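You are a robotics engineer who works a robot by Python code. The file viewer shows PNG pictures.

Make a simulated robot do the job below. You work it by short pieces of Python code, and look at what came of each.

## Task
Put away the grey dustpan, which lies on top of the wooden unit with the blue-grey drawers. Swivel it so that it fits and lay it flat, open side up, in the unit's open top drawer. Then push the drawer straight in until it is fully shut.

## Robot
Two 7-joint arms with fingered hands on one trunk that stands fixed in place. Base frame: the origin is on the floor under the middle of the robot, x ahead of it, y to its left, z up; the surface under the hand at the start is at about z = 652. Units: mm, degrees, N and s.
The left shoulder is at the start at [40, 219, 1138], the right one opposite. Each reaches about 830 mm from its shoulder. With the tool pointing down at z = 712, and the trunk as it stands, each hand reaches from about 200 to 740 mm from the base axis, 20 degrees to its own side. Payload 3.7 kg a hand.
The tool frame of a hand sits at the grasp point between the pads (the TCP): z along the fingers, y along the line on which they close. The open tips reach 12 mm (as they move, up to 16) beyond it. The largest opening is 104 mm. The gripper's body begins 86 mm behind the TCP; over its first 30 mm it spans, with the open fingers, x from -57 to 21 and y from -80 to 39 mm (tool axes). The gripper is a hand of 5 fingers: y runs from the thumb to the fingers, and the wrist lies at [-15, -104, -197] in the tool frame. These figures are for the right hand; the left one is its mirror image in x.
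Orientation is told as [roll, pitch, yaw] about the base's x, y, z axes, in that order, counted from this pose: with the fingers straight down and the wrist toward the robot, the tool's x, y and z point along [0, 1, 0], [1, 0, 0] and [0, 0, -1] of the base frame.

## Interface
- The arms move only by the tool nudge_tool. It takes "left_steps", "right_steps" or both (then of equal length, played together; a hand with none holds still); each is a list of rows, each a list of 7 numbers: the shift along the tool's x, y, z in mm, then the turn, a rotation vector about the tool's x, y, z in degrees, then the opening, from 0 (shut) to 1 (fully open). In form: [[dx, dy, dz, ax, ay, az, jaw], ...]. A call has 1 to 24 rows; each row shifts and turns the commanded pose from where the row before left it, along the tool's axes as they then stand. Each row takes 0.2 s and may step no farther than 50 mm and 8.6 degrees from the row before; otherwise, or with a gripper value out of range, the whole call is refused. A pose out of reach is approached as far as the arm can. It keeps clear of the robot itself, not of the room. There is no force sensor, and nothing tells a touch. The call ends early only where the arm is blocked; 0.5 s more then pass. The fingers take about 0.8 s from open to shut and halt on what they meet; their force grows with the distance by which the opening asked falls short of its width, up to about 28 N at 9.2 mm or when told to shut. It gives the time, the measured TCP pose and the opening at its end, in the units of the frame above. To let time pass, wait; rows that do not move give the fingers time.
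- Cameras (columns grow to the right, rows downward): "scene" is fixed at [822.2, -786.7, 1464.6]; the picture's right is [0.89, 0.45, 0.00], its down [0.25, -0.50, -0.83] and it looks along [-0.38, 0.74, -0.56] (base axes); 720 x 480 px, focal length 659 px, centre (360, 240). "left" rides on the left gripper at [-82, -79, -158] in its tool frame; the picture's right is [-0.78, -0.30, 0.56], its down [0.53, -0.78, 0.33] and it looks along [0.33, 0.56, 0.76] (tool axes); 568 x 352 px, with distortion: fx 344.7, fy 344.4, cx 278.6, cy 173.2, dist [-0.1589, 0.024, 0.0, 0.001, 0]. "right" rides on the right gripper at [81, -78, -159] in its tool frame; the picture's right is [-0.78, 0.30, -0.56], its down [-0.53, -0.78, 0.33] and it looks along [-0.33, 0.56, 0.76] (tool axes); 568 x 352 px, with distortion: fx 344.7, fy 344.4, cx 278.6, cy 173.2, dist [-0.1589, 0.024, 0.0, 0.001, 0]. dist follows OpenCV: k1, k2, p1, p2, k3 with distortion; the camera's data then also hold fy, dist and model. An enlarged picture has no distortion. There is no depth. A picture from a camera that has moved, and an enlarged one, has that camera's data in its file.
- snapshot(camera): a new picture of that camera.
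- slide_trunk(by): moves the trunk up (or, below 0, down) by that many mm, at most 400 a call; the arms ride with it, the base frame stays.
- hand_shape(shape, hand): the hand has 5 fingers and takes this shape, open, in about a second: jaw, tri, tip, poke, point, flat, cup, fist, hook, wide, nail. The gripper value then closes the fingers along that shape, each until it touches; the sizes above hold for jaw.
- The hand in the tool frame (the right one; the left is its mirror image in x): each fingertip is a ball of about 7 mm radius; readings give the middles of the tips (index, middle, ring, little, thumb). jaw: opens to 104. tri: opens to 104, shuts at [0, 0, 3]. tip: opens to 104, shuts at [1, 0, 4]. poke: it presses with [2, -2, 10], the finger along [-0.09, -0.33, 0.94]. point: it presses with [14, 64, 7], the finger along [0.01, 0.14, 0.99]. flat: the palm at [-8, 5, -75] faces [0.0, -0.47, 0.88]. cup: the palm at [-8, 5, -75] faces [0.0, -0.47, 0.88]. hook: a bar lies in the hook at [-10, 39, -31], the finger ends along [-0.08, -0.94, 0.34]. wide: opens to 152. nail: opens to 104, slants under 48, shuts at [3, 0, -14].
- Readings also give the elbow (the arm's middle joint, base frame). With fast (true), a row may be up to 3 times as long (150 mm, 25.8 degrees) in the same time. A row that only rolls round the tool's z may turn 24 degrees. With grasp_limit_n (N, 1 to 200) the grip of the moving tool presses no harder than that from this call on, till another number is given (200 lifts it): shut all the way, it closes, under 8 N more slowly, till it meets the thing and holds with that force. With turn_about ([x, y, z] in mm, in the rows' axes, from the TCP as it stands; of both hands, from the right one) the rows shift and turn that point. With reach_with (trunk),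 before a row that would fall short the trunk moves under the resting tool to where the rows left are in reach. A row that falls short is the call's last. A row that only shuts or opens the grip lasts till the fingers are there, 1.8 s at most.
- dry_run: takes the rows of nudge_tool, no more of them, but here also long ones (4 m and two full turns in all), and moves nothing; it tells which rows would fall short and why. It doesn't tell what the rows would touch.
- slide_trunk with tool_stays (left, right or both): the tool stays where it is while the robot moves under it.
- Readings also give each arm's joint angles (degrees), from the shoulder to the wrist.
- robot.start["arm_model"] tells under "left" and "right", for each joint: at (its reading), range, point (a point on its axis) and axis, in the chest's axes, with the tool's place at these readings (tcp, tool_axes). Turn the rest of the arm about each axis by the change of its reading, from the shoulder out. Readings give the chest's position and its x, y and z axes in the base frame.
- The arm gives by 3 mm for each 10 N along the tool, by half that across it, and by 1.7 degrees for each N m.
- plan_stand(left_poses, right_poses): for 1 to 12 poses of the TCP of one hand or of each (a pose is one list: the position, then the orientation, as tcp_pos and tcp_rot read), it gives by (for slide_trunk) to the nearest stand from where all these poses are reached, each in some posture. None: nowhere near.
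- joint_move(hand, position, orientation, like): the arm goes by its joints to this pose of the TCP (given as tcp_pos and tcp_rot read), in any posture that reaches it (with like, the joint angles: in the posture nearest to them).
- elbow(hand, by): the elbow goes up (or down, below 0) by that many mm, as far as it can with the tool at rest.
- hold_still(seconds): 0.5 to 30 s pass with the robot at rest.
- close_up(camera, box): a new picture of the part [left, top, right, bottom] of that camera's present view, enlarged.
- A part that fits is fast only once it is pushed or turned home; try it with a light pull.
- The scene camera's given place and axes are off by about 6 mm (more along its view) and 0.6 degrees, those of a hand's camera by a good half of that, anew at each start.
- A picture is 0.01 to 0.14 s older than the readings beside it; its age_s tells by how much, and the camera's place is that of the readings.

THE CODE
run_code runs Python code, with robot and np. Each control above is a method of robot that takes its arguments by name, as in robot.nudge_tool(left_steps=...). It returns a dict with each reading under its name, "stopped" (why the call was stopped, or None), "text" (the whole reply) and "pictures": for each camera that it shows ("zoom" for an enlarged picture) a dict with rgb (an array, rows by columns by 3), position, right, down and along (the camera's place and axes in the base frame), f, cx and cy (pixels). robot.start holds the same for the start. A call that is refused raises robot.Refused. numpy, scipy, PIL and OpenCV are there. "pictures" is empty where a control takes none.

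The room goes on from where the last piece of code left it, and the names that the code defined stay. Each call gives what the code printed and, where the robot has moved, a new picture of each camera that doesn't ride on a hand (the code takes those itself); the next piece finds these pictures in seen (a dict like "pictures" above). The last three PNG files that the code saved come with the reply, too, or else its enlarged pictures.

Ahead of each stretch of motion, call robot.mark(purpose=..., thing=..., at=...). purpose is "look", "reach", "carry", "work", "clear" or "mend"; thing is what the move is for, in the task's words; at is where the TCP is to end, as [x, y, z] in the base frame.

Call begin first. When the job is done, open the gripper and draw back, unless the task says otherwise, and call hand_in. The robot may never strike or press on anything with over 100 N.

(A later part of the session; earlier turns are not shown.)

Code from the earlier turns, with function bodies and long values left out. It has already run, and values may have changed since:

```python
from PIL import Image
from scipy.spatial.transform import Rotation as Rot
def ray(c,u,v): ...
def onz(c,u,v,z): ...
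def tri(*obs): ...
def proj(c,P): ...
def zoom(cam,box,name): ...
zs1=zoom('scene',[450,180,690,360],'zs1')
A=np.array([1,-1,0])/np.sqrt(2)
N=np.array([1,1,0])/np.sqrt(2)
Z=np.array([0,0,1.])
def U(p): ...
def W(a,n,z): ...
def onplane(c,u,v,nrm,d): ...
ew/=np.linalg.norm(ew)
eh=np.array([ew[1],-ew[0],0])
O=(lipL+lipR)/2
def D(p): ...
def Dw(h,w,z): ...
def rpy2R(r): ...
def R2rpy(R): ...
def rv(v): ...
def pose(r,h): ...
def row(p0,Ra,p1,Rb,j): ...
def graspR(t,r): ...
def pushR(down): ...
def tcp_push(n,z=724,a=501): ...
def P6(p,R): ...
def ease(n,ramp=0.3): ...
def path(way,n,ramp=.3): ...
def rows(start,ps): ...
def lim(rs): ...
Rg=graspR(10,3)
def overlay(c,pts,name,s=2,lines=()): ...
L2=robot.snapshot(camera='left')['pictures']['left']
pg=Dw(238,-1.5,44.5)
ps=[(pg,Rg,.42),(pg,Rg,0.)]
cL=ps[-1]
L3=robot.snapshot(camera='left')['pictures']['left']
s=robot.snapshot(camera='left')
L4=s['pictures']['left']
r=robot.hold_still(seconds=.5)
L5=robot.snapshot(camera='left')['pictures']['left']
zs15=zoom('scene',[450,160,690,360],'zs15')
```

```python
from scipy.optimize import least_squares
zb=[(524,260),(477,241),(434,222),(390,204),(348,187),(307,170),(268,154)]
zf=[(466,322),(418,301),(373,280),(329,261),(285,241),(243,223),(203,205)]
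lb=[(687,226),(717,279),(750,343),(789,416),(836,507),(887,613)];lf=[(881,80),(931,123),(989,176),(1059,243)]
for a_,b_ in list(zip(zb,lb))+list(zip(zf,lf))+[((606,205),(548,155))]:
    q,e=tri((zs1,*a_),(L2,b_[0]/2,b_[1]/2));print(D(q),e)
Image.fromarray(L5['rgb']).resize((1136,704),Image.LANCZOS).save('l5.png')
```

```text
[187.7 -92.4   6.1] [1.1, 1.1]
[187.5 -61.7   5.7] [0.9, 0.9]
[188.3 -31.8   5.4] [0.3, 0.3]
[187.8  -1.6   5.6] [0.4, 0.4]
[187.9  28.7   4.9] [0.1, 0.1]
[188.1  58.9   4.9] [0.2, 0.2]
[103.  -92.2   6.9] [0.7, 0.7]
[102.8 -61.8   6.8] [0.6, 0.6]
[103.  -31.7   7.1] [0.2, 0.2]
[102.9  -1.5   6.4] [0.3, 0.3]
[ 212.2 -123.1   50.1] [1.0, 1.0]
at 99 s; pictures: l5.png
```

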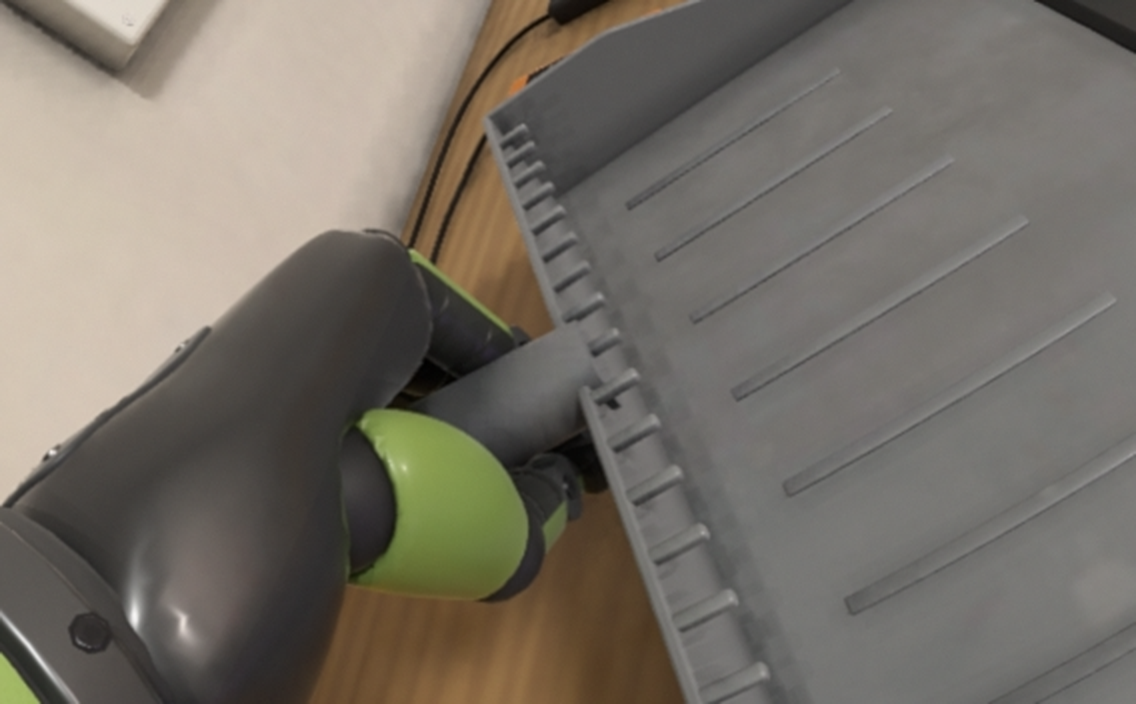

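```python
M={'lipL':(0,122,0.5),'lipR':(0,-122,0.5),'bL':(212,121,49),'bR':(212,-122,49)}
for i in range(7):
    M[f'b{i+1}']=(188,(i-3)*30.25-.5,5);M[f'f{i+1}']=(103,(i-3)*30.25-.5,5.5)
Rd0=np.stack([eh,ew,Z],1)
def fit(obs,R0_,t0):
    def res(x):
        R=Rot.from_rotvec(x[:3]).as_matrix()@R0_;t=t0+x[3:];o=[]
        for c,pts in obs:
            for k,(u,v) in pts.items():
                P=R@np.array(M[k])+t;q=proj(c,P)[0];dist=np.linalg.norm(P-c['position'])
                o+=list((q-[u,v])*dist/c['f'])
        return o
    s=least_squares(res,np.zeros(6));x=s.x
    return Rot.from_rotvec(x[:3]).as_matrix()@R0_,t0+x[3:],np.sqrt(np.mean(s.fun**2))
def half(d): return {k:(u/2,v/2) for k,(u,v) in d.items()}
def show(Rd,td):
    e=Rot.from_matrix(Rd).as_euler('xyz',degrees=True);print('pan roll,pitch,yaw',e)
    for k,q in [('lipL',(0,122,0)),('lipR',(0,-122,0)),('heelL',(207,120,0)),('heelR',(207,-120,0)),('tip',(343,0,52))]:
        print('  ',k,Rd@np.array(q)+td,'unit',U(Rd@np.array(q)+td))
l5=half(dict(b1=(629,208),b2=(658,258),b3=(694,320),b4=(736,396),b5=(787,490),b6=(850,607),f1=(839,72),f2=(890,110),f3=(953,160),f4=(1027,221),f5=(1114,299),bR=(487,121)))
s15=dict(lipL=(106,293),lipR=(447,443),bL=(259,80),bR=(588,192),b1=(516,244),f1=(468,317),b4=(390,198),f4=(338,266),b7=(276,156),f7=(222,220))
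for obs in ([(L5,l5)],[(zs15,s15)],[(L5,l5),(zs15,s15)]):
    Rd,td,e=fit(obs,Rd0,O);print(e);show(Rd,td)
p,Rm=pose(r,'left')
for h in (212,240,280,340): print(h,Rm.T@(Rd@np.array([h,0,44+(h-212)*.06])+td-p))
```

```text
0.2739626115059396
pan roll,pitch,yaw [ 0.2 -8.9 78.6]
   lipL [581.2  73.1 794. ] unit [359.3 462.7 794. ]
   lipR [820.4  24.9 793.3] unit [562.5 597.7 793.3]
   heelL [623.6 273.2 826. ] unit [247.8 634.1 826. ]
   heelR [858.9 225.8 825.3] unit [447.7 767.  825.3]
   tip [766.4 373.3 898. ] unit [278.  805.9 898. ]
0.4906303099571384
pan roll,pitch,yaw [-0.1 -9.  78.1]
   lipL [580.7  76.6 789.7] unit [356.4 464.8 789.7]
   lipR [819.4  26.3 790.2] unit [560.9 598.  790.2]
   heelL [624.7 276.3 822. ] unit [246.4 637.1 822. ]
   heelR [859.6 226.8 822.6] unit [447.5 768.2 822.6]
   tip [768.  375.  894.9] unit [277.9 808.3 894.9]
0.5843985023829908
pan roll,pitch,yaw [-0.2 -8.7 78.3]
   lipL [581.4  73.7 792.1] unit [359.  463.2 792.1]
   lipR [820.3  24.1 792.9] unit [563.  597.  792.9]
   heelL [624.9 273.7 823.6] unit [248.3 635.4 823.6]
   heelR [859.8 224.8 824.3] unit [449.  767.  824.3]
   tip [767.9 373.2 896. ] unit [279.1 806.8 896. ]
212 [-31.6   2.9 -33.1]
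240 [ -3.9   2.5 -37.8]
280 [ 35.6   1.9 -44.5]
340 [ 94.8   1.  -54.6]
at 99 s; pictures: none, as the robot has not moved
```

```python
Rh=Rm.T@Rd; th=Rm.T@(td-p)      # pan in tool
wax=Rd[:,1]
R1_=rv(wax*10)@cL[1]
p1=cL[0]+55*Z-22*N+10*A
robot.mark(purpose='carry',thing='grey dustpan',at=[float(x) for x in W(410,296,660)])
ps=path([cL,(cL[0]+28*Z-5*N+3*A,rv(wax*4.5)@cL[1],0.),(p1,R1_,0.)],7)
a=rows(cL,ps);print(lim(a));d=robot.dry_run(left_steps=a);print(d['text'])
if d['text'].startswith('every row'):
    r=robot.nudge_tool(left_steps=a);cL=ps[-1];print(r['text'])
    L6=robot.snapshot(camera='left')['pictures']['left']
    Image.fromarray(L6['rgb']).resize((1136,704),Image.LANCZOS).save('l6.png')
    zs16=zoom('scene',[430,130,700,330],'zs16')
    zr4=zoom('right',[100,0,280,110],'zr4')
```

```text
(np.float64(11.7), np.float64(2.0))
every row is in reach
left fingertips at the last pose, as now bent (base frame): [[744.0, 249.0, 890.0], [753.0, 265.0, 888.0], [760.0, 279.0, 892.0], [768.0, 295.0, 901.0], [749.0, 256.0, 894.0]]
t: 101.3
left_tcp_pos: [744.5, 255.3, 893.3]
left_tcp_rot: [-7.1, -10.3, -13.3]
left_opening: 0.0
left_shape: jaw
left_fingertips: [[-6.3, -0.1, 1.9], [12.5, 5.4, 2.5], [27.6, 8.6, -2.3], [41.6, 14.8, -13.4], [1.8, 3.5, -1.9]]
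left_joint angles: [82.3, 22.6, -41.2, 37.1, 61.3, -63.4, -8.8]
left_elbow: [336.5, 330.0, 984.4]
right_tcp_pos: [383.5, -360.1, 728.8]
right_tcp_rot: [-0.3, -48.1, 45.0]
right_opening: 103.5
right_shape: jaw
right_fingertips: [[6.2, 58.1, 2.9], [-11.1, 59.0, 3.7], [-28.7, 59.7, -0.5], [-43.3, 56.6, -19.0], [-0.9, -59.2, 1.9]]
right_joint angles: [-3.7, 93.6, -46.8, 99.3, -139.8, -53.8, -153.8]
right_elbow: [52.5, -537.7, 1010.9]
left joints allow a turn about the tool's z of: [10.0, -70.0]
trunk travel left (down, up): [-245.0, 226.0]
chest position: [1.2, -1.0, 1007.1]
chest axes: [[1.0, 0.0, -0.0018], [0.0, 1.0, 0.001], [0.0018, -0.001, 1.0]]
zs16 (480, 720, 3) {'position': array([ 822.2, -786.7, 1464.6]), 'right': array([0.9, 0.5, 0. ]), 'down': array([ 0.3, -0.5, -0.8]), 'along': array([-0.4,  0.7, -0.6]), 'f': 1582.5, 'cx': -132.0, 'cy': 264.0, 'age_s': 0.037}
zr4 (351, 568, 3) {'position': array([ 205.8, -422.7,  775.5]), 'right': array([ 0.4, -0.7,  0.6]), 'down': array([ 0.2, -0.6, -0.8]), 'along': array([ 0.9,  0.4, -0.1]), 'f': 949.6, 'cx': 553.4, 'cy': 526.0, 'age_s': 0.029}
at 104 s; pictures: scene, l6.png, zs16.png, zr4.png
```

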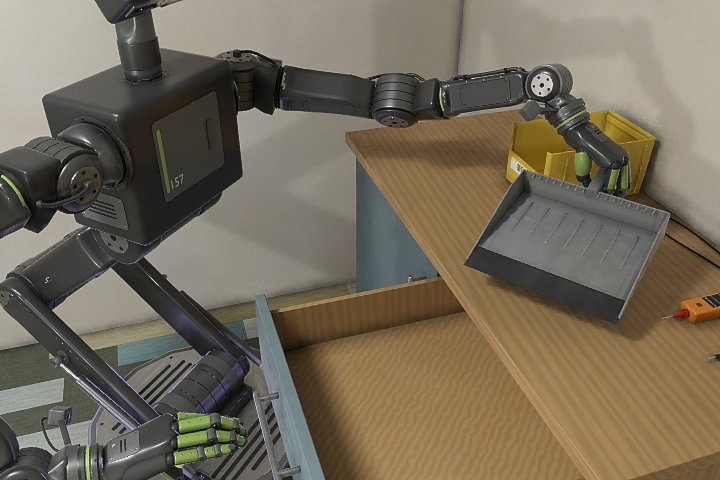

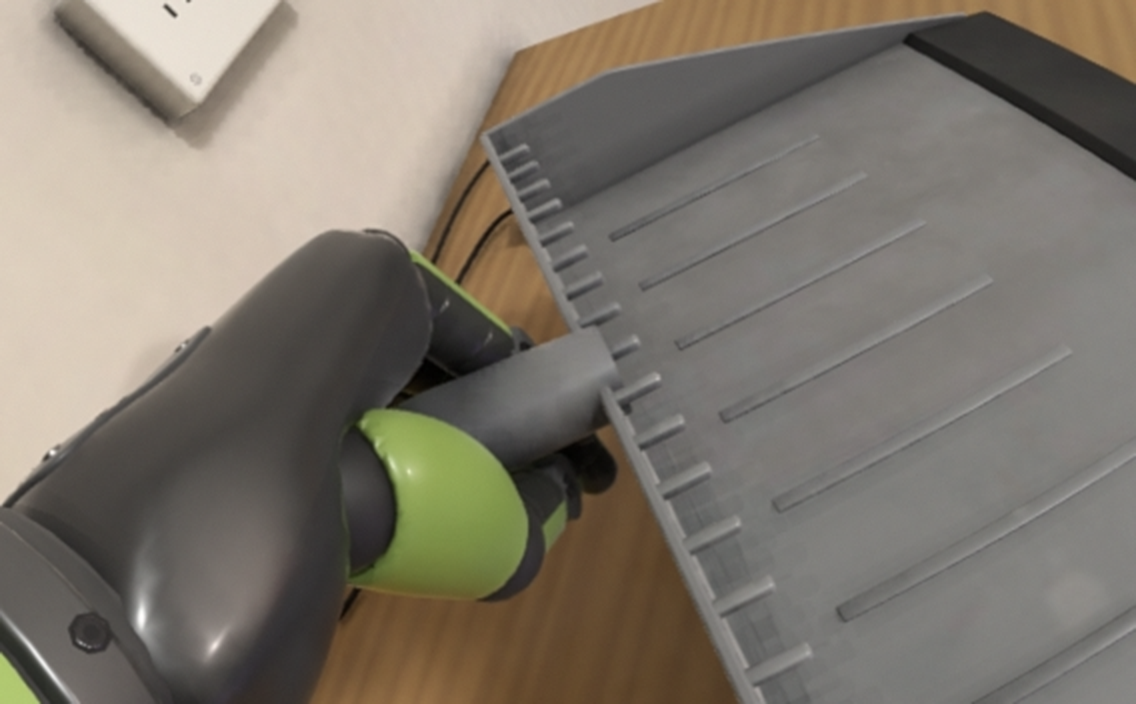

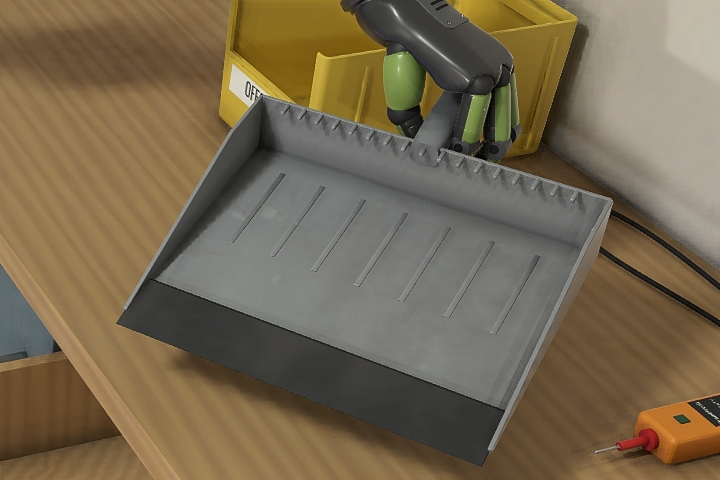

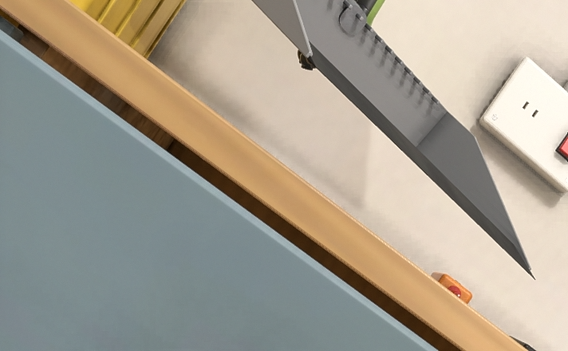

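```python
l6=half(dict(b1=(612,238),b2=(642,287),b3=(678,346),b4=(722,417),b5=(776,506),b6=(841,613),f1=(819,137),f2=(865,175),f3=(922,223),f4=(990,279),f5=(1070,351),bR=(483,137),lipR=(986,12)))
s16=dict(lipL=(117,323),lipR=(482,466),bL=(261,96),bR=(612,199),b1=(538,256),f1=(494,333),b4=(406,213),f4=(357,286),b7=(283,174),f7=(232,242))
for obs in ([(L6,l6)],[(zs16,s16)],[(L6,l6),(zs16,s16)]):
    Rd,td,e=fit(obs,Rd0,O);print(e);show(Rd,td)
p,Rm=pose(r,'left')
for h in (212,240,280,340): print(h,Rm.T@(Rd@np.array([h,0,44+(h-212)*.06])+td-p))
L7=robot.snapshot(camera='left')['pictures']['left']
Image.fromarray(L7['rgb']).resize((1136,704),Image.LANCZOS).save('l7.png')
ft=np.array(r['left_fingertips'])@Rm.T+p
print('tips in pan frame',(ft-td)@Rd)
```

```text
0.5620910434617423
pan roll,pitch,yaw [ 0.4 -9.2 81.2]
   lipL [581.8  48.6 849.4] unit [377.  445.7 849.4]
   lipR [823.   11.6 847.7] unit [573.7 590.1 847.7]
   heelL [614.9 250.2 882.4] unit [257.9 611.7 882.4]
   heelR [852.1 213.9 880.8] unit [451.3 753.8 880.8]
   tip [753.1 356.5 954.6] unit [280.4 784.6 954.6]
0.38893809924292116
pan roll,pitch,yaw [  0.1 -10.3  81.1]
   lipL [583.6  51.2 843. ] unit [376.5 448.9 843. ]
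   lipR [824.6  13.3 842.7] unit [573.7 592.5 842.7]
   heelL [617.3 252.  880.1] unit [258.2 614.7 880.1]
   heelR [854.3 214.8 879.8] unit [452.2 756.  879.8]
   tip [755.2 356.4 955.5] unit [282.  786.  955.5]
0.8134428054893371
pan roll,pitch,yaw [ 0.  -9.5 81.2]
   lipL [583.4  48.5 845.9] unit [378.2 446.8 845.9]
   lipR [824.5  11.  845.9] unit [575.2 590.8 845.9]
   heelL [616.8 250.  879.9] unit [259.4 612.9 879.9]
   heelR [853.9 213.1 879.9] unit [453.2 754.5 879.9]
   tip [754.7 355.6 953.6] unit [282.2 785.1 953.6]
212 [-31.2   2.3 -27.3]
240 [ -4.9   1.4 -37.2]
280 [ 32.6  -0.  -51.2]
340 [ 88.8  -2.1 -72.4]
tips in pan frame [[227.2  -5.    9.1]
 [244.7 -12.3   4.2]
 [260.4 -16.2   5.1]
 [276.7 -21.8  12.7]
 [235.9  -8.7  11. ]]
at 108 s; pictures: l7.png
```

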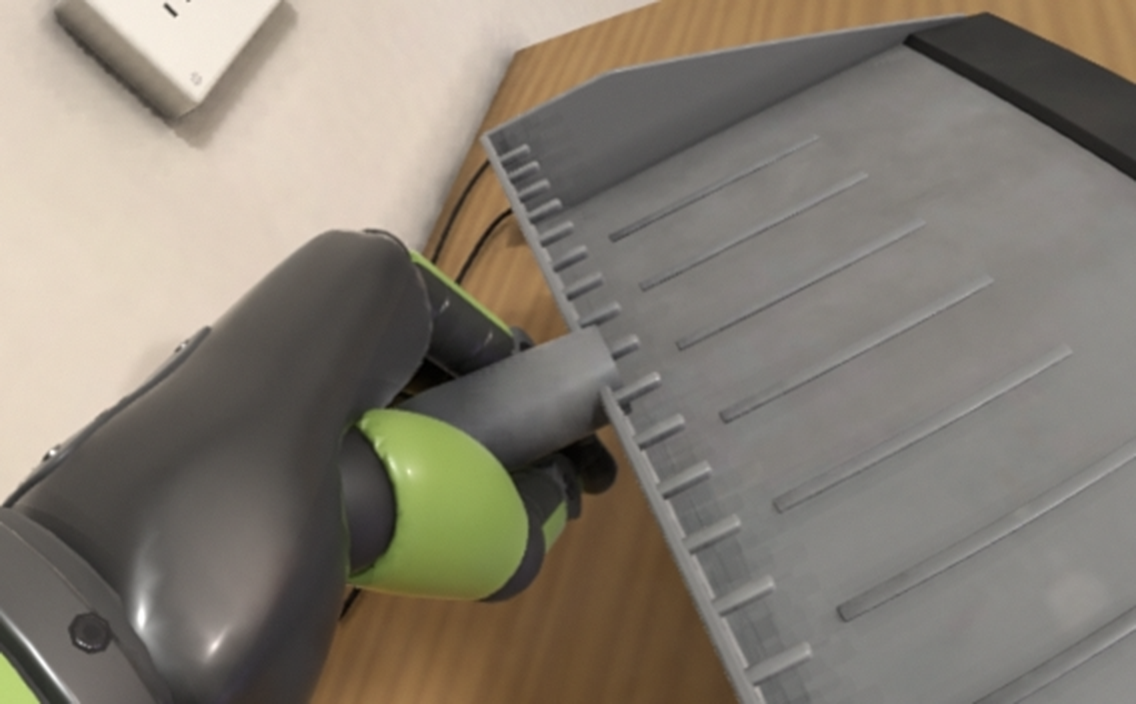

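```python
Rh=Rm.T@Rd; th=Rm.T@(td-p)
def hand_for(lip,pitch,yaw=135.,roll=0.):
    Rd_=Rot.from_euler('xyz',[roll,pitch,yaw],degrees=True).as_matrix()
    R=Rd_@Rh.T; return lip-R@th,R
ph,Rhov=hand_for(W(655,296,803),-6)
pl,_=hand_for(W(655,296,628),-6)
print(ph,U(ph),R2rpy(Rhov),pl)
Rmid=Rot.from_rotvec(Rot.from_matrix(Rhov@cL[1].T).as_rotvec()*.62).as_matrix()@cL[1]
mid=cL[0]+(ph-cL[0])*.62; mid[2]=cL[0][2]-14
ps=path([cL,(mid,Rmid,0.),(ph,Rhov,0.)],20)
for q,Q,j in ps:
    cs=[U(q+Q@(Rh@np.array(k)+th)) for k in [(0,122,0),(0,-122,0),(207,120,0),(207,-120,0)]]
    print(U(q),'lowest',round(min(c[2] for c in cs)),'n range',round(min(c[1] for c in cs)),round(max(c[1] for c in cs)))
a=rows(cL,ps);print(lim(a));d=robot.dry_run(left_steps=a+[row(ph,Rhov,pl,Rhov,0)]);print(d['text'])
```

```text
[512.5 -86.3 836.5] [423.5 301.4 836.5] [-10.6 -10.6  41.2] [512.5 -86.3 661.5]
[347.7 703.  891.5] lowest 844 n range 443 752
[349.3 695.  891.5] lowest 844 n range 436 746
[351.7 681.7 891.3] lowest 845 n range 424 736
[355.3 662.7 891. ] lowest 845 n range 407 721
[359.9 638.6 890.3] lowest 845 n range 387 703
[365.  611.5 889.2] lowest 844 n range 365 682
[370.2 583.8 887.7] lowest 844 n range 343 660
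[375.4 556.3 886. ] lowest 843 n range 323 638
[380.6 528.8 884. ] lowest 842 n range 304 615
[385.7 501.5 881.7] lowest 841 n range 285 593
[390.9 474.2 879.3] lowest 839 n range 268 570
[396.  447.1 876.5] lowest 837 n range 251 547
[401.1 420.  872.1] lowest 834 n range 235 524
[406.2 393.2 865.9] lowest 829 n range 220 500
[411.1 367.  858.5] lowest 822 n range 206 477
[415.4 344.  851.1] lowest 816 n range 195 456
[418.8 325.9 845. ] lowest 811 n range 186 439
[421.2 313.5 840.7] lowest 807 n range 180 427
[422.6 305.9 838.1] lowest 804 n range 176 420
[423.5 301.4 836.5] lowest 803 n range 174 418
(np.float64(28.2), np.float64(3.7))
every row is in reach
left fingertips at the last pose, as now bent (base frame): [[517.0, -91.0, 660.0], [509.0, -74.0, 657.0], [502.0, -60.0, 660.0], [495.0, -45.0, 669.0], [514.0, -83.0, 663.0]]
at 113 s; pictures: scene
```

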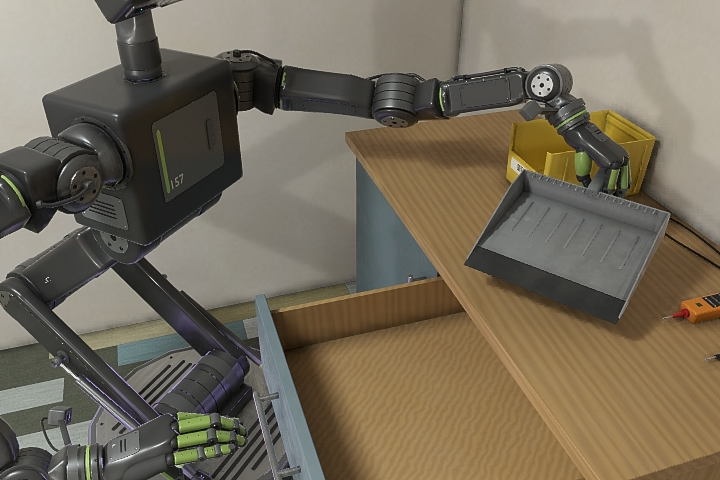

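```python
robot.mark(purpose='carry',thing='grey dustpan',at=[float(x) for x in pl])
r=robot.nudge_tool(left_steps=a);cL=ps[-1];print(r['text'])
L8=robot.snapshot(camera='left')['pictures']['left']
Image.fromarray(L8['rgb']).resize((1136,704),Image.LANCZOS).save('l8.png')
zs17=zoom('scene',[260,240,620,480],'zs17')
R8=robot.snapshot(camera='right')['pictures']['right']
Image.fromarray(R8['rgb']).resize((1136,704),Image.LANCZOS).save('r8.png')
```

```text
t: 117.9
left_tcp_pos: [513.9, -87.3, 838.4]
left_tcp_rot: [-10.2, -10.4, 40.8]
left_opening: 0.0
left_shape: jaw
left_fingertips: [[-6.3, -0.1, 1.9], [12.5, 5.4, 2.5], [27.6, 8.6, -2.3], [41.4, 18.3, -12.8], [1.8, 3.5, -1.9]]
left_joint angles: [87.4, -7.9, -88.2, 81.5, 42.2, -112.5, 122.7]
left_elbow: [351.0, 156.1, 998.8]
right_tcp_pos: [383.8, -360.2, 728.4]
right_tcp_rot: [-0.3, -48.1, 45.0]
right_opening: 103.5
right_shape: jaw
right_fingertips: [[6.2, 58.1, 2.9], [-11.1, 59.0, 3.7], [-28.7, 59.7, -0.5], [-43.3, 56.6, -19.0], [-0.9, -59.2, 1.9]]
right_joint angles: [-3.8, 92.5, -46.5, 98.8, -140.6, -53.4, -153.7]
right_elbow: [52.5, -537.7, 1010.9]
left joints allow a turn about the tool's z of: [220.0, -50.0]
trunk travel left (down, up): [-245.0, 226.0]
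chest position: [0.7, -3.0, 1013.1]
chest axes: [[1.0, 0.0, -0.0011], [0.0, 1.0, 0.0028], [0.0011, -0.0028, 1.0]]
zs17 (480, 720, 3) {'position': array([ 822.2, -786.7, 1464.6]), 'right': array([0.9, 0.5, 0. ]), 'down': array([ 0.3, -0.5, -0.8]), 'along': array([-0.4,  0.7, -0.6]), 'f': 1318.8, 'cx': 200.0, 'cy': 0.0, 'age_s': 0.027}
at 120 s; pictures: scene, l8.png, zs17.png, r8.png
```

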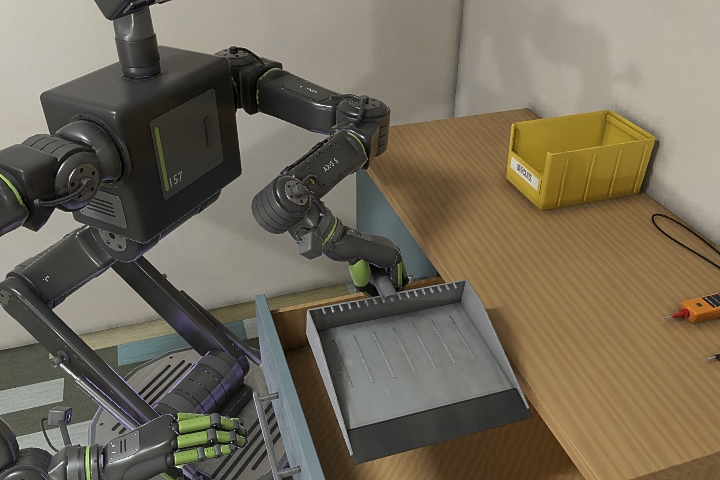

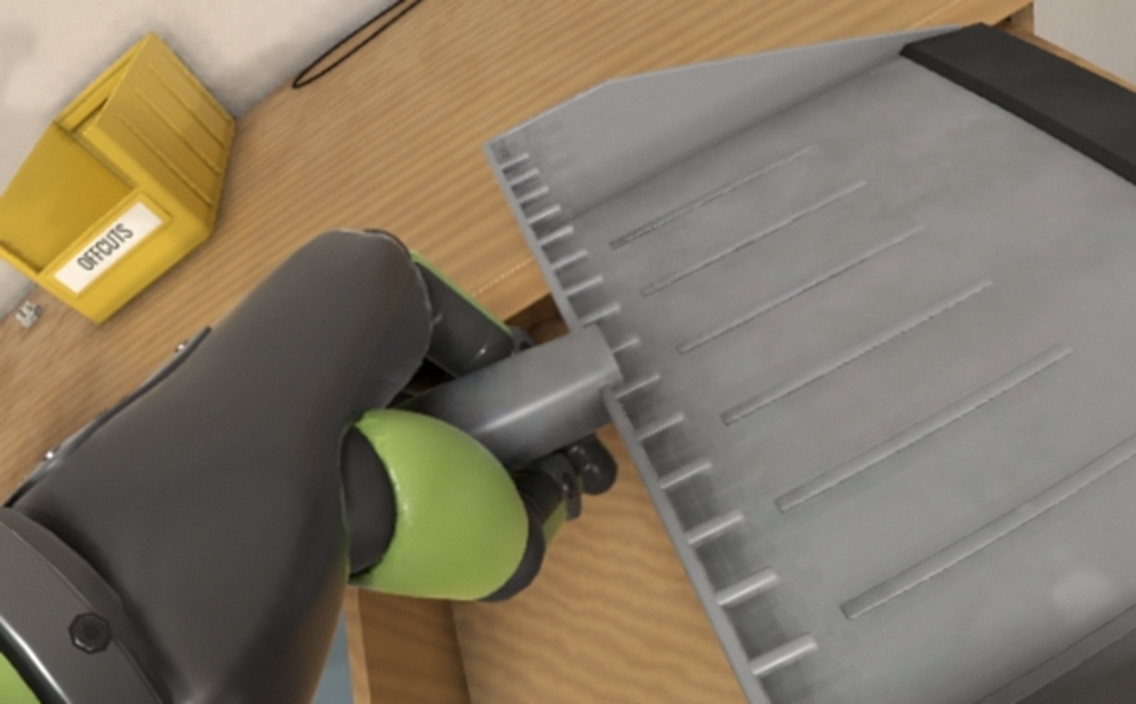

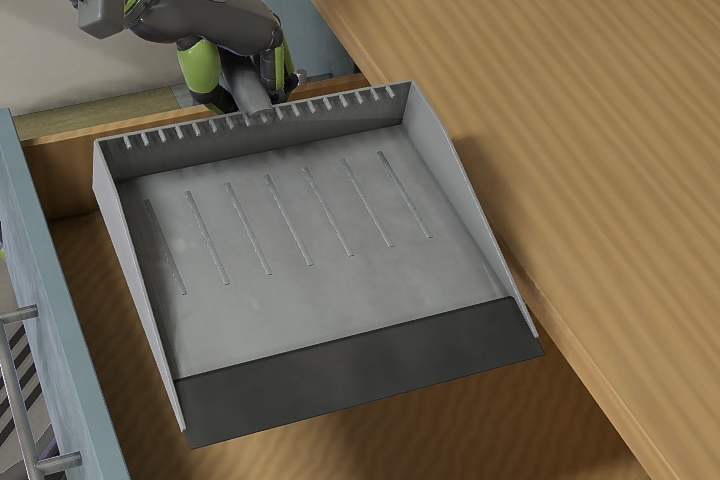

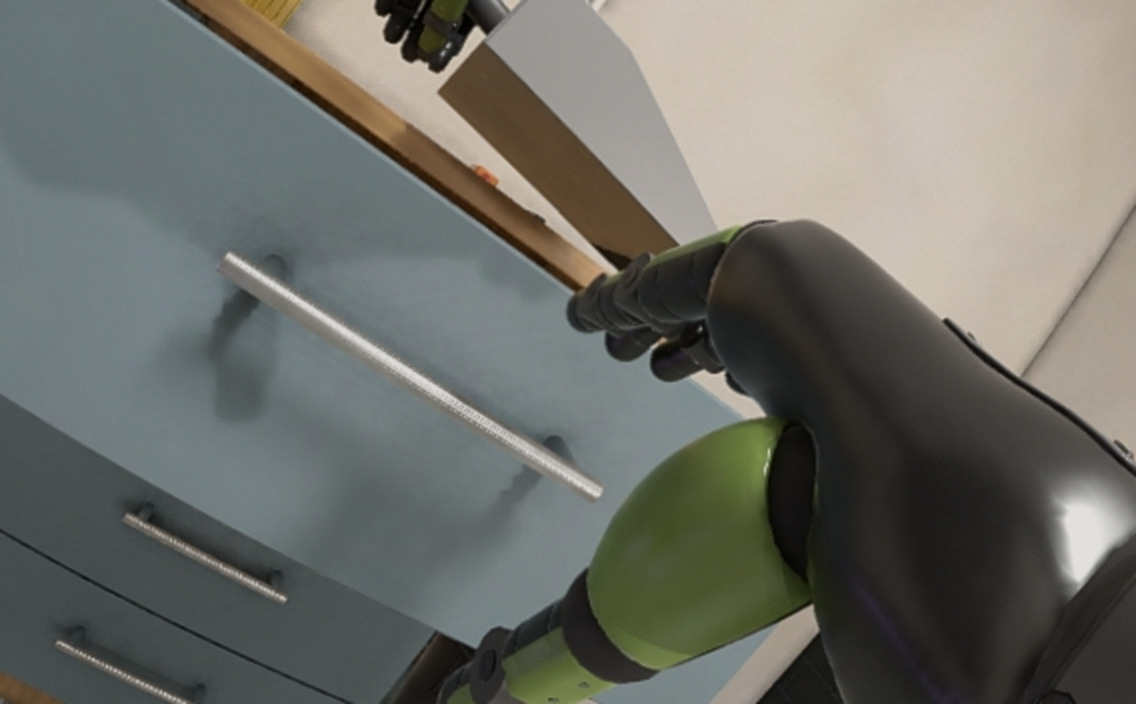

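```python
l8=half(dict(b1=(612,246),b2=(643,293),b3=(679,351),b4=(724,420),b5=(778,507),b6=(844,613),f1=(816,146),f2=(864,182),f3=(921,228),f4=(991,283),f5=(1071,350),bR=(485,147),lipR=(982,22)))
s17=dict(lipL=(191,449),lipR=(544,354),bL=(95,140),bR=(412,81),b1=(380,152),f1=(430,237),b4=(267,175),f4=(310,265),b7=(147,200),f7=(184,294))
p,Rm=pose(r,'left')
for obs in ([(L8,l8)],[(zs17,s17)],[(L8,l8),(zs17,s17)]):
    Rd,td,e=fit(obs,Rm@Rh,p+Rm@th);print(e);show(Rd,td)
ft=np.array(r['left_fingertips'])@Rm.T+p
print('tips in pan frame',(ft-td)@Rd)
for zt in (640,645,650,655): print('floor line',zt,U(onz(L8,451/2,603/2,zt)),U(onz(L8,470/2,703/2,zt)))
for zt in (728,733,738): print('wall top inner',zt,U(onz(L8,358/2,592/2,zt)),U(onz(L8,369/2,703/2,zt)))
print('table edge',U(onz(L8,480/2,293/2,792)),U(onz(L8,530/2,262/2,792)),U(onz(L8,940/2,12/2,792)))
```

```text
0.6349769357779088
pan roll,pitch,yaw [  1.7  -6.1 135.9]
   lipL [ 588.8 -341.   809.5] unit [657.5 175.2 809.5]
   lipR [ 758.1 -165.4  802.3] unit [653.  419.1 802.3]
   heelL [ 442.5 -196.2  831.6] unit [451.6 174.1 831.6]
   heelR [609.  -23.5 824.6] unit [447.3 414.  824.6]
   tip [433.8 -18.5 894.3] unit [319.8 293.7 894.3]
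0.6800143678482707
pan roll,pitch,yaw [  2.7  -7.4 136.4]
   lipL [ 589.7 -342.3  807.5] unit [659.  175.  807.5]
   lipR [ 756.8 -164.9  795.9] unit [651.7 418.6 795.9]
   heelL [ 442.5 -199.1  834. ] unit [453.7 172.1 834. ]
   heelR [606.9 -24.6 822.7] unit [446.5 411.7 822.7]
   tip [433.6 -21.6 897.3] unit [321.9 291.3 897.3]
1.1329158707635076
pan roll,pitch,yaw [  1.7  -6.6 135.9]
   lipL [ 588.8 -341.6  807.9] unit [657.8 174.8 807.9]
   lipR [ 757.8 -165.7  800.6] unit [653.  418.6 800.6]
   heelL [ 442.4 -197.1  831.7] unit [452.2 173.5 831.7]
   heelR [608.7 -24.2 824.5] unit [447.5 413.3 824.5]
   tip [433.9 -19.7 895.3] unit [320.7 292.9 895.3]
tips in pan frame [[226.1  -7.9   7.7]
 [243.4 -15.8   3. ]
 [259.  -19.9   3.9]
 [274.6 -29.1  12. ]
 [234.7 -11.7   9.7]]
floor line 640 [267.8 399.9 640. ] [267.1 335.  640. ]
floor line 645 [270.7 396.9 645. ] [270. 333. 645.]
floor line 650 [273.5 393.9 650. ] [272.8 330.9 650. ]
floor line 655 [276.4 390.9 655. ] [275.7 328.8 655. ]
wall top inner 728 [264.9 378.1 728. ] [264.3 318.7 728. ]
wall top inner 733 [268.8 374.5 733. ] [268.2 316.3 733. ]
wall top inner 738 [272.6 370.9 738. ] [272.1 313.8 738. ]
table edge [400.5 452.6 792. ] [429.2 452.5 792. ] [659.4 455.2 792. ]
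at 120 s; pictures: none, as the robot has not moved
```

```python
Rc=rv([0,0,-.8])@rv(-Rd[:,0]*1.9)
Rlow=Rc@cL[1]; plow=cL[0].copy(); plow[2]=666
plow=plow+1.0*N
print(R2rpy(Rlow),U(plow))
ps=path([cL,(plow,Rlow,0.)],14,ramp=.42)
a=rows(cL,ps);print(lim(a),[round(q[0][2]) for q in ps]);d=robot.dry_run(left_steps=a);print(d['text'])
if d['text'].startswith('every row'):
    robot.mark(purpose='carry',thing='grey dustpan',at=[float(x) for x in plow])
    r=robot.nudge_tool(left_steps=a);cL=ps[-1];print(r['text'])
    L9=robot.snapshot(camera='left')['pictures']['left']
    Image.fromarray(L9['rgb']).resize((1136,704),Image.LANCZOS).save('l9.png')
    zs18=zoom('scene',[260,280,560,480],'zs18')
```

```text
[-10.4 -12.4  40.1] [423.5 302.4 666. ]
(np.float64(18.9), np.float64(0.2)) [833, 828, 819, 805, 789, 770, 751, 732, 714, 697, 684, 675, 669, 666]
every row is in reach
left fingertips at the last pose, as now bent (base frame): [[517.0, -91.0, 664.0], [510.0, -74.0, 661.0], [503.0, -59.0, 664.0], [498.0, -43.0, 674.0], [514.0, -82.0, 668.0]]
t: 128.9
left_tcp_pos: [512.3, -87.0, 666.1]
left_tcp_rot: [-10.5, -12.6, 40.4]
left_opening: 0.0
left_shape: jaw
left_fingertips: [[-6.3, -0.1, 1.9], [12.5, 5.4, 2.5], [27.6, 8.6, -2.3], [41.7, 17.3, -13.2], [1.8, 3.5, -1.9]]
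left_joint angles: [64.7, -9.8, -94.7, 70.8, 19.6, -101.9, 124.5]
left_elbow: [320.2, 144.5, 881.4]
right_tcp_pos: [383.6, -360.3, 728.6]
right_tcp_rot: [-0.3, -48.1, 45.0]
right_opening: 103.5
right_shape: jaw
right_fingertips: [[6.2, 58.1, 2.9], [-11.1, 59.0, 3.7], [-28.7, 59.7, -0.5], [-43.3, 56.6, -19.0], [-0.9, -59.2, 1.9]]
right_joint angles: [-3.9, 92.4, -46.4, 98.7, -140.7, -53.4, -153.6]
right_elbow: [56.0, -538.6, 1012.2]
left joints allow a turn about the tool's z of: [120.0, -30.0]
trunk travel left (down, up): [-250.0, 221.0]
chest position: [0.4, -2.3, 1013.7]
chest axes: [[1.0, 0.0, -0.0008], [0.0, 1.0, 0.0027], [0.0008, -0.0027, 1.0]]
zs18 (480, 720, 3) {'position': array([ 822.2, -786.7, 1464.6]), 'right': array([0.9, 0.5, 0. ]), 'down': array([ 0.3, -0.5, -0.8]), 'along': array([-0.4,  0.7, -0.6]), 'f': 1582.5, 'cx': 240.0, 'cy': -96.0, 'age_s': 0.035}
at 130 s; pictures: scene, l9.png, zs18.png
```

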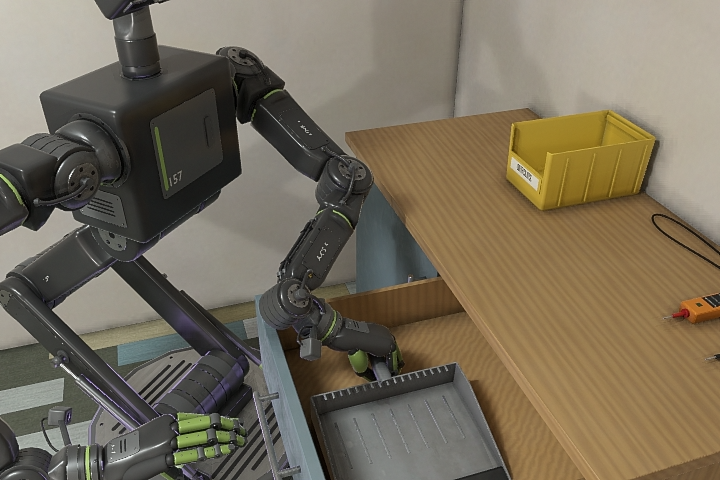

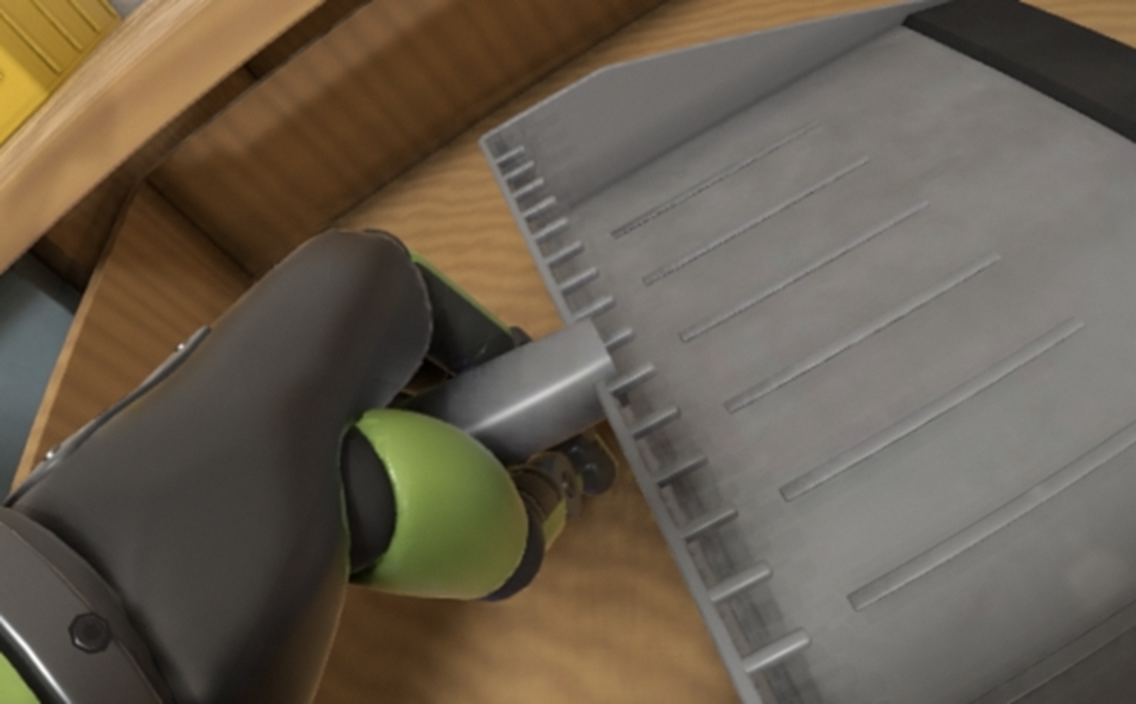

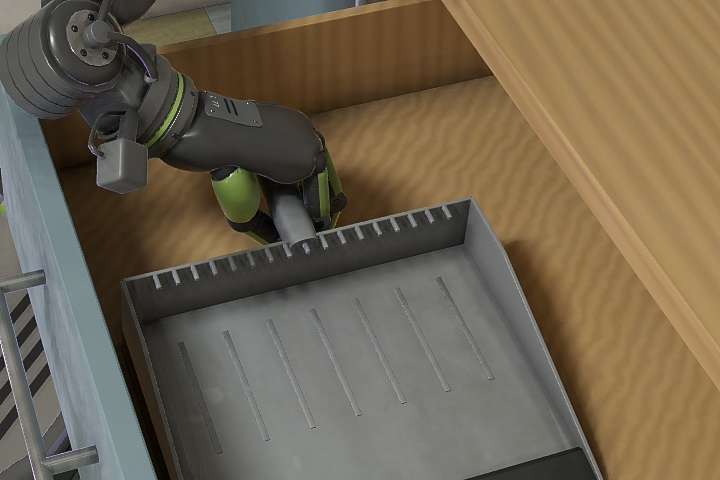

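```python
l9=half(dict(b1=(614,235),b2=(645,282),b3=(683,338),b4=(728,408),b5=(783,495),b6=(851,603),f1=(821,125),f2=(869,158),f3=(928,204),f4=(998,258),f5=(1081,322),bR=(481,141)))
s18=dict(bL=(122,280),bR=(473,198),b1=(440,278),f1=(492,379),b4=(313,310),f4=(358,415),b7=(181,343),f7=(218,453))
p,Rm=pose(r,'left')
for obs in ([(L9,l9)],[(zs18,s18)],[(L9,l9),(zs18,s18)]):
    Rd,td,e=fit(obs,Rm@Rh,p+Rm@th);print(e);show(Rd,td)
ft=np.array(r['left_fingertips'])@Rm.T+p
print('tips',ft[:,2])
op=np.array([[-6,33.2,3.7],[10.8,33.1,4.2],[26.4,33.3,.1],[43.7,34.9,-12],[-.4,-33.7,3.5]])
print('half open tips z rel TCP',(op@Rm.T)[:,2])
```

```text
0.4552964030497859
pan roll,pitch,yaw [  0.4  -4.1 135.2]
   lipL [ 586.5 -343.9  646.7] unit [657.9 171.6 646.7]
   lipR [ 758.3 -170.6  644.9] unit [656.8 415.6 644.9]
   heelL [ 441.4 -197.   661.3] unit [451.4 172.8 661.3]
   heelR [610.3 -26.6 659.6] unit [450.4 412.8 659.6]
   tip [432.5 -18.6 722. ] unit [318.9 292.7 722. ]
0.26775312919169997
pan roll,pitch,yaw [ -0.6  -3.  134.1]
   lipL [ 582.2 -343.4  642.9] unit [654.5 168.8 642.9]
   lipR [ 757.4 -173.6  645.5] unit [658.3 412.8 645.5]
   heelL [ 439.7 -193.6  653.9] unit [447.8 174.  653.9]
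   heelR [612.  -26.6 656.4] unit [451.6 413.9 656.4]
   tip [432.8 -15.  714.3] unit [316.7 295.4 714.3]
0.8443401031460465
pan roll,pitch,yaw [ -0.   -3.5 134.9]
   lipL [ 585.9 -344.1  645.7] unit [657.6 170.9 645.7]
   lipR [ 758.6 -171.8  645.8] unit [657.9 414.9 645.8]
   heelL [ 441.4 -196.4  658.5] unit [451.  173.2 658.5]
   heelR [611.4 -26.9 658.6] unit [451.3 413.2 658.6]
   tip [432.8 -17.8 718.9] unit [318.6 293.4 718.9]
tips [665.4 662.7 665.3 675.1 668.4]
half open tips z rel TCP [  4.8   1.3   2.5  11.4 -10.6]
at 130 s; pictures: none, as the robot has not moved
```

```python
def atz(z): q=plow.copy();q[2]=z;return q
robot.mark(purpose='carry',thing='grey dustpan',at=[float(x) for x in atz(660)])
ps=[(atz(662.5),Rlow,0.),(atz(660),Rlow,0.),(atz(659.7),Rlow,.08),(atz(660.2),Rlow,.16),(atz(661),Rlow,.24),(atz(662),Rlow,.32),(atz(663.5),Rlow,.42),(atz(665.5),Rlow,.52),(atz(668),Rlow,.62)]
r=robot.nudge_tool(left_steps=rows(cL,ps));cL=ps[-1];print(r['text'])
L10=robot.snapshot(camera='left')['pictures']['left']
Image.fromarray(L10['rgb']).resize((1136,704),Image.LANCZOS).save('l10.png')
zs19=zoom('scene',[260,280,560,480],'zs19')
```

```text
t: 133.8
left_tcp_pos: [516.2, -85.2, 672.7]
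left_tcp_rot: [-10.7, -12.1, 40.5]
left_opening: 74.1
left_shape: jaw
left_fingertips: [[-6.2, 39.0, 4.6], [10.8, 39.0, 4.0], [27.5, 40.3, 0.0], [42.8, 42.4, -12.0], [-2.9, -59.1, 0.3]]
left_joint angles: [65.1, -9.3, -93.6, 71.5, 19.8, -102.1, 123.8]
left_elbow: [320.4, 145.6, 881.5]
right_tcp_pos: [383.1, -360.5, 728.8]
right_tcp_rot: [-0.2, -48.1, 45.1]
right_opening: 103.5
right_shape: jaw
right_fingertips: [[6.2, 58.1, 2.9], [-11.1, 59.0, 3.7], [-28.7, 59.7, -0.5], [-43.3, 56.6, -19.0], [-0.9, -59.2, 1.9]]
right_joint angles: [-3.9, 92.3, -46.4, 98.6, -140.8, -53.4, -153.6]
right_elbow: [56.0, -538.6, 1012.2]
left joints allow a turn about the tool's z of: [120.0, -30.0]
trunk travel left (down, up): [-250.0, 221.0]
chest position: [-0.1, -1.9, 1013.7]
chest axes: [[1.0, -0.0002, -0.0002], [0.0002, 1.0, 0.0024], [0.0002, -0.0024, 1.0]]
zs19 (480, 720, 3) {'position': array([ 822.2, -786.7, 1464.6]), 'right': array([0.9, 0.5, 0. ]), 'down': array([ 0.3, -0.5, -0.8]), 'along': array([-0.4,  0.7, -0.6]), 'f': 1582.5, 'cx': 240.0, 'cy': -96.0, 'age_s': 0.044}
at 135 s; pictures: scene, l10.png, zs19.png
```

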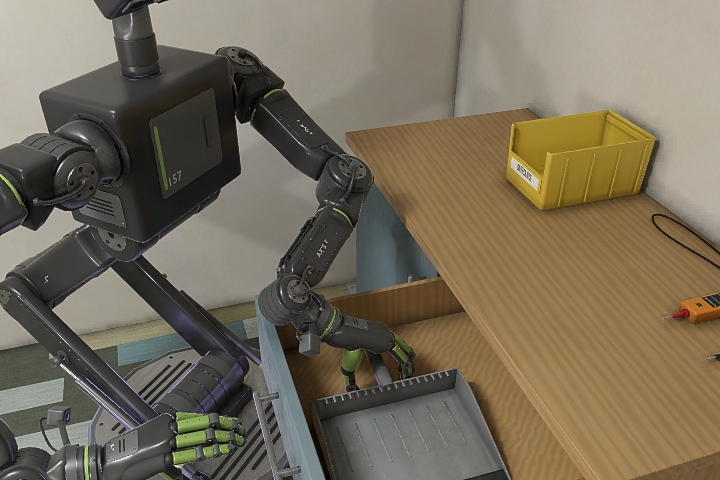

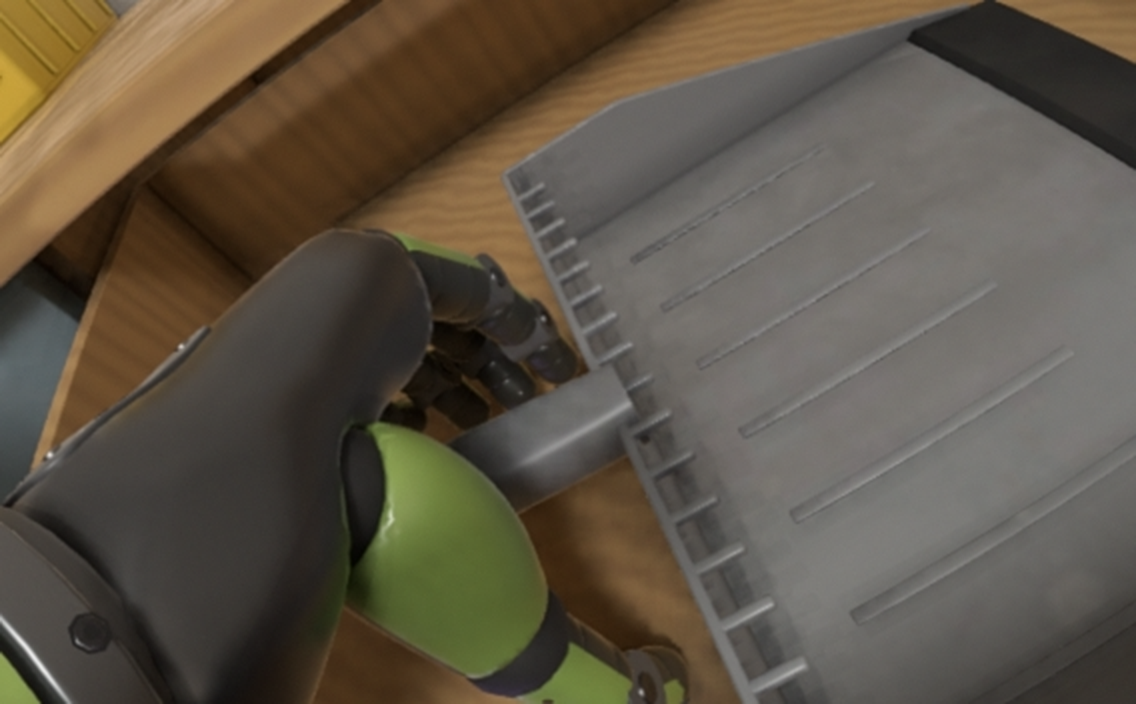

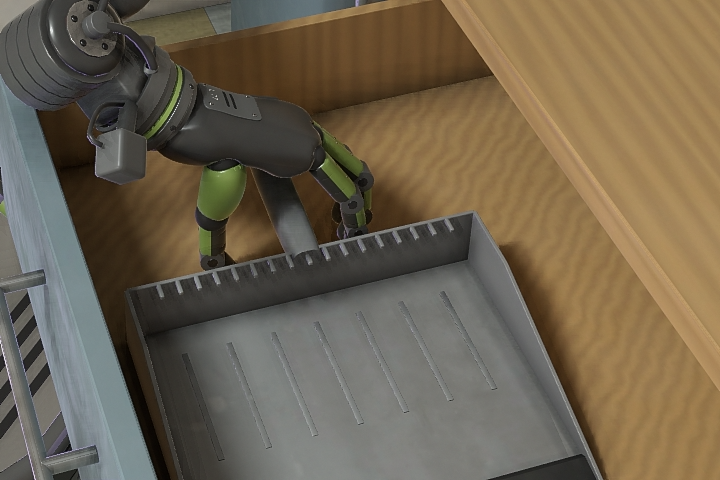

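```python
prest=np.array([480.,120.,920.]);Rrest=rpy2R([-3,-8,12])
up1=cL[0]-65*Rlow[:,2]
up2=W(385,300,830)
R2_=Rot.from_rotvec(Rot.from_matrix(Rrest@Rlow.T).as_rotvec()*.25).as_matrix()@Rlow
ps=path([cL,(up1,Rlow,.66),(up2,R2_,.85),(prest,Rrest,1.)],15)
for q,Q,j in ps: print(U(q),round(j,2))
a=rows(cL,ps);print(lim(a));d=robot.dry_run(left_steps=a);print(d['text'])
if d['text'].startswith('every row'):
    robot.mark(purpose='clear',thing='grey dustpan',at=[float(x) for x in prest])
    r=robot.nudge_tool(left_steps=a);cL=ps[-1];print(r['text'])
    L11=robot.snapshot(camera='left')['pictures']['left']
    Image.fromarray(L11['rgb']).resize((1136,704),Image.LANCZOS).save('l11.png')
    zs20=zoom('scene',[260,280,560,480],'zs20')
    R11=robot.snapshot(camera='right')['pictures']['right']
    Image.fromarray(R11['rgb']).resize((1136,704),Image.LANCZOS).save('r11.png')
```

```text
[422.  300.9 673.9] 0.62
[419.  297.9 685.8] 0.63
[414.5 293.4 706.3] 0.64
[410.  289.2 734.5] 0.66
[403.7 289.1 769. ] 0.72
[394.7 293.2 803.1] 0.79
[385. 300. 830.] 0.85
[373.3 310.  850.7] 0.89
[357.2 324.6 870.2] 0.92
[337.1 343.4 887.6] 0.95
[313.7 366.  902.2] 0.98
[290.1 389.  912.1] 0.99
[271.6 407.3 917.2] 1.0
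[260.3 418.5 919.3] 1.0
[254.6 424.3 920. ] 1.0
(np.float64(35.7), np.float64(3.6))
every row is in reach
left fingertips at the last pose, as now bent (base frame): [[519.0, 122.0, 921.0], [515.0, 138.0, 920.0], [512.0, 154.0, 923.0], [509.0, 171.0, 935.0], [441.0, 111.0, 911.0]]
t: 144.3
left_tcp_pos: [478.4, 119.4, 920.0]
left_tcp_rot: [-2.8, -8.1, 12.0]
left_opening: 96.3
left_shape: jaw
left_fingertips: [[-6.0, 57.6, 2.6], [11.0, 58.8, 3.9], [27.3, 60.3, 0.6], [43.1, 56.2, -19.2], [0.1, -60.7, 0.8]]
left_joint angles: [108.3, 39.3, -92.4, 121.7, 61.6, -91.1, 94.4]
left_elbow: [286.7, 400.1, 1092.4]
right_tcp_pos: [383.4, -360.4, 728.8]
right_tcp_rot: [-0.2, -48.1, 45.0]
right_opening: 103.5
right_shape: jaw
right_fingertips: [[6.2, 58.1, 2.9], [-11.1, 59.0, 3.7], [-28.7, 59.7, -0.5], [-43.3, 56.6, -19.0], [-0.9, -59.2, 1.9]]
right_joint angles: [-4.1, 92.6, -46.2, 98.6, -140.6, -53.7, -153.5]
right_elbow: [56.0, -538.6, 1012.2]
left joints allow a turn about the tool's z of: [240.0, -120.0]
trunk travel left (down, up): [-250.0, 221.0]
chest position: [0.3, -1.1, 1011.5]
chest axes: [[1.0, 0.0, -0.0005], [0.0, 1.0, 0.0014], [0.0005, -0.0014, 1.0]]
zs20 (480, 720, 3) {'position': array([ 822.2, -786.7, 1464.6]), 'right': array([0.9, 0.5, 0. ]), 'down': array([ 0.3, -0.5, -0.8]), 'along': array([-0.4,  0.7, -0.6]), 'f': 1582.5, 'cx': 240.0, 'cy': -96.0, 'age_s': 0.031}
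at 146 s; pictures: scene, l11.png, zs20.png, r11.png
```

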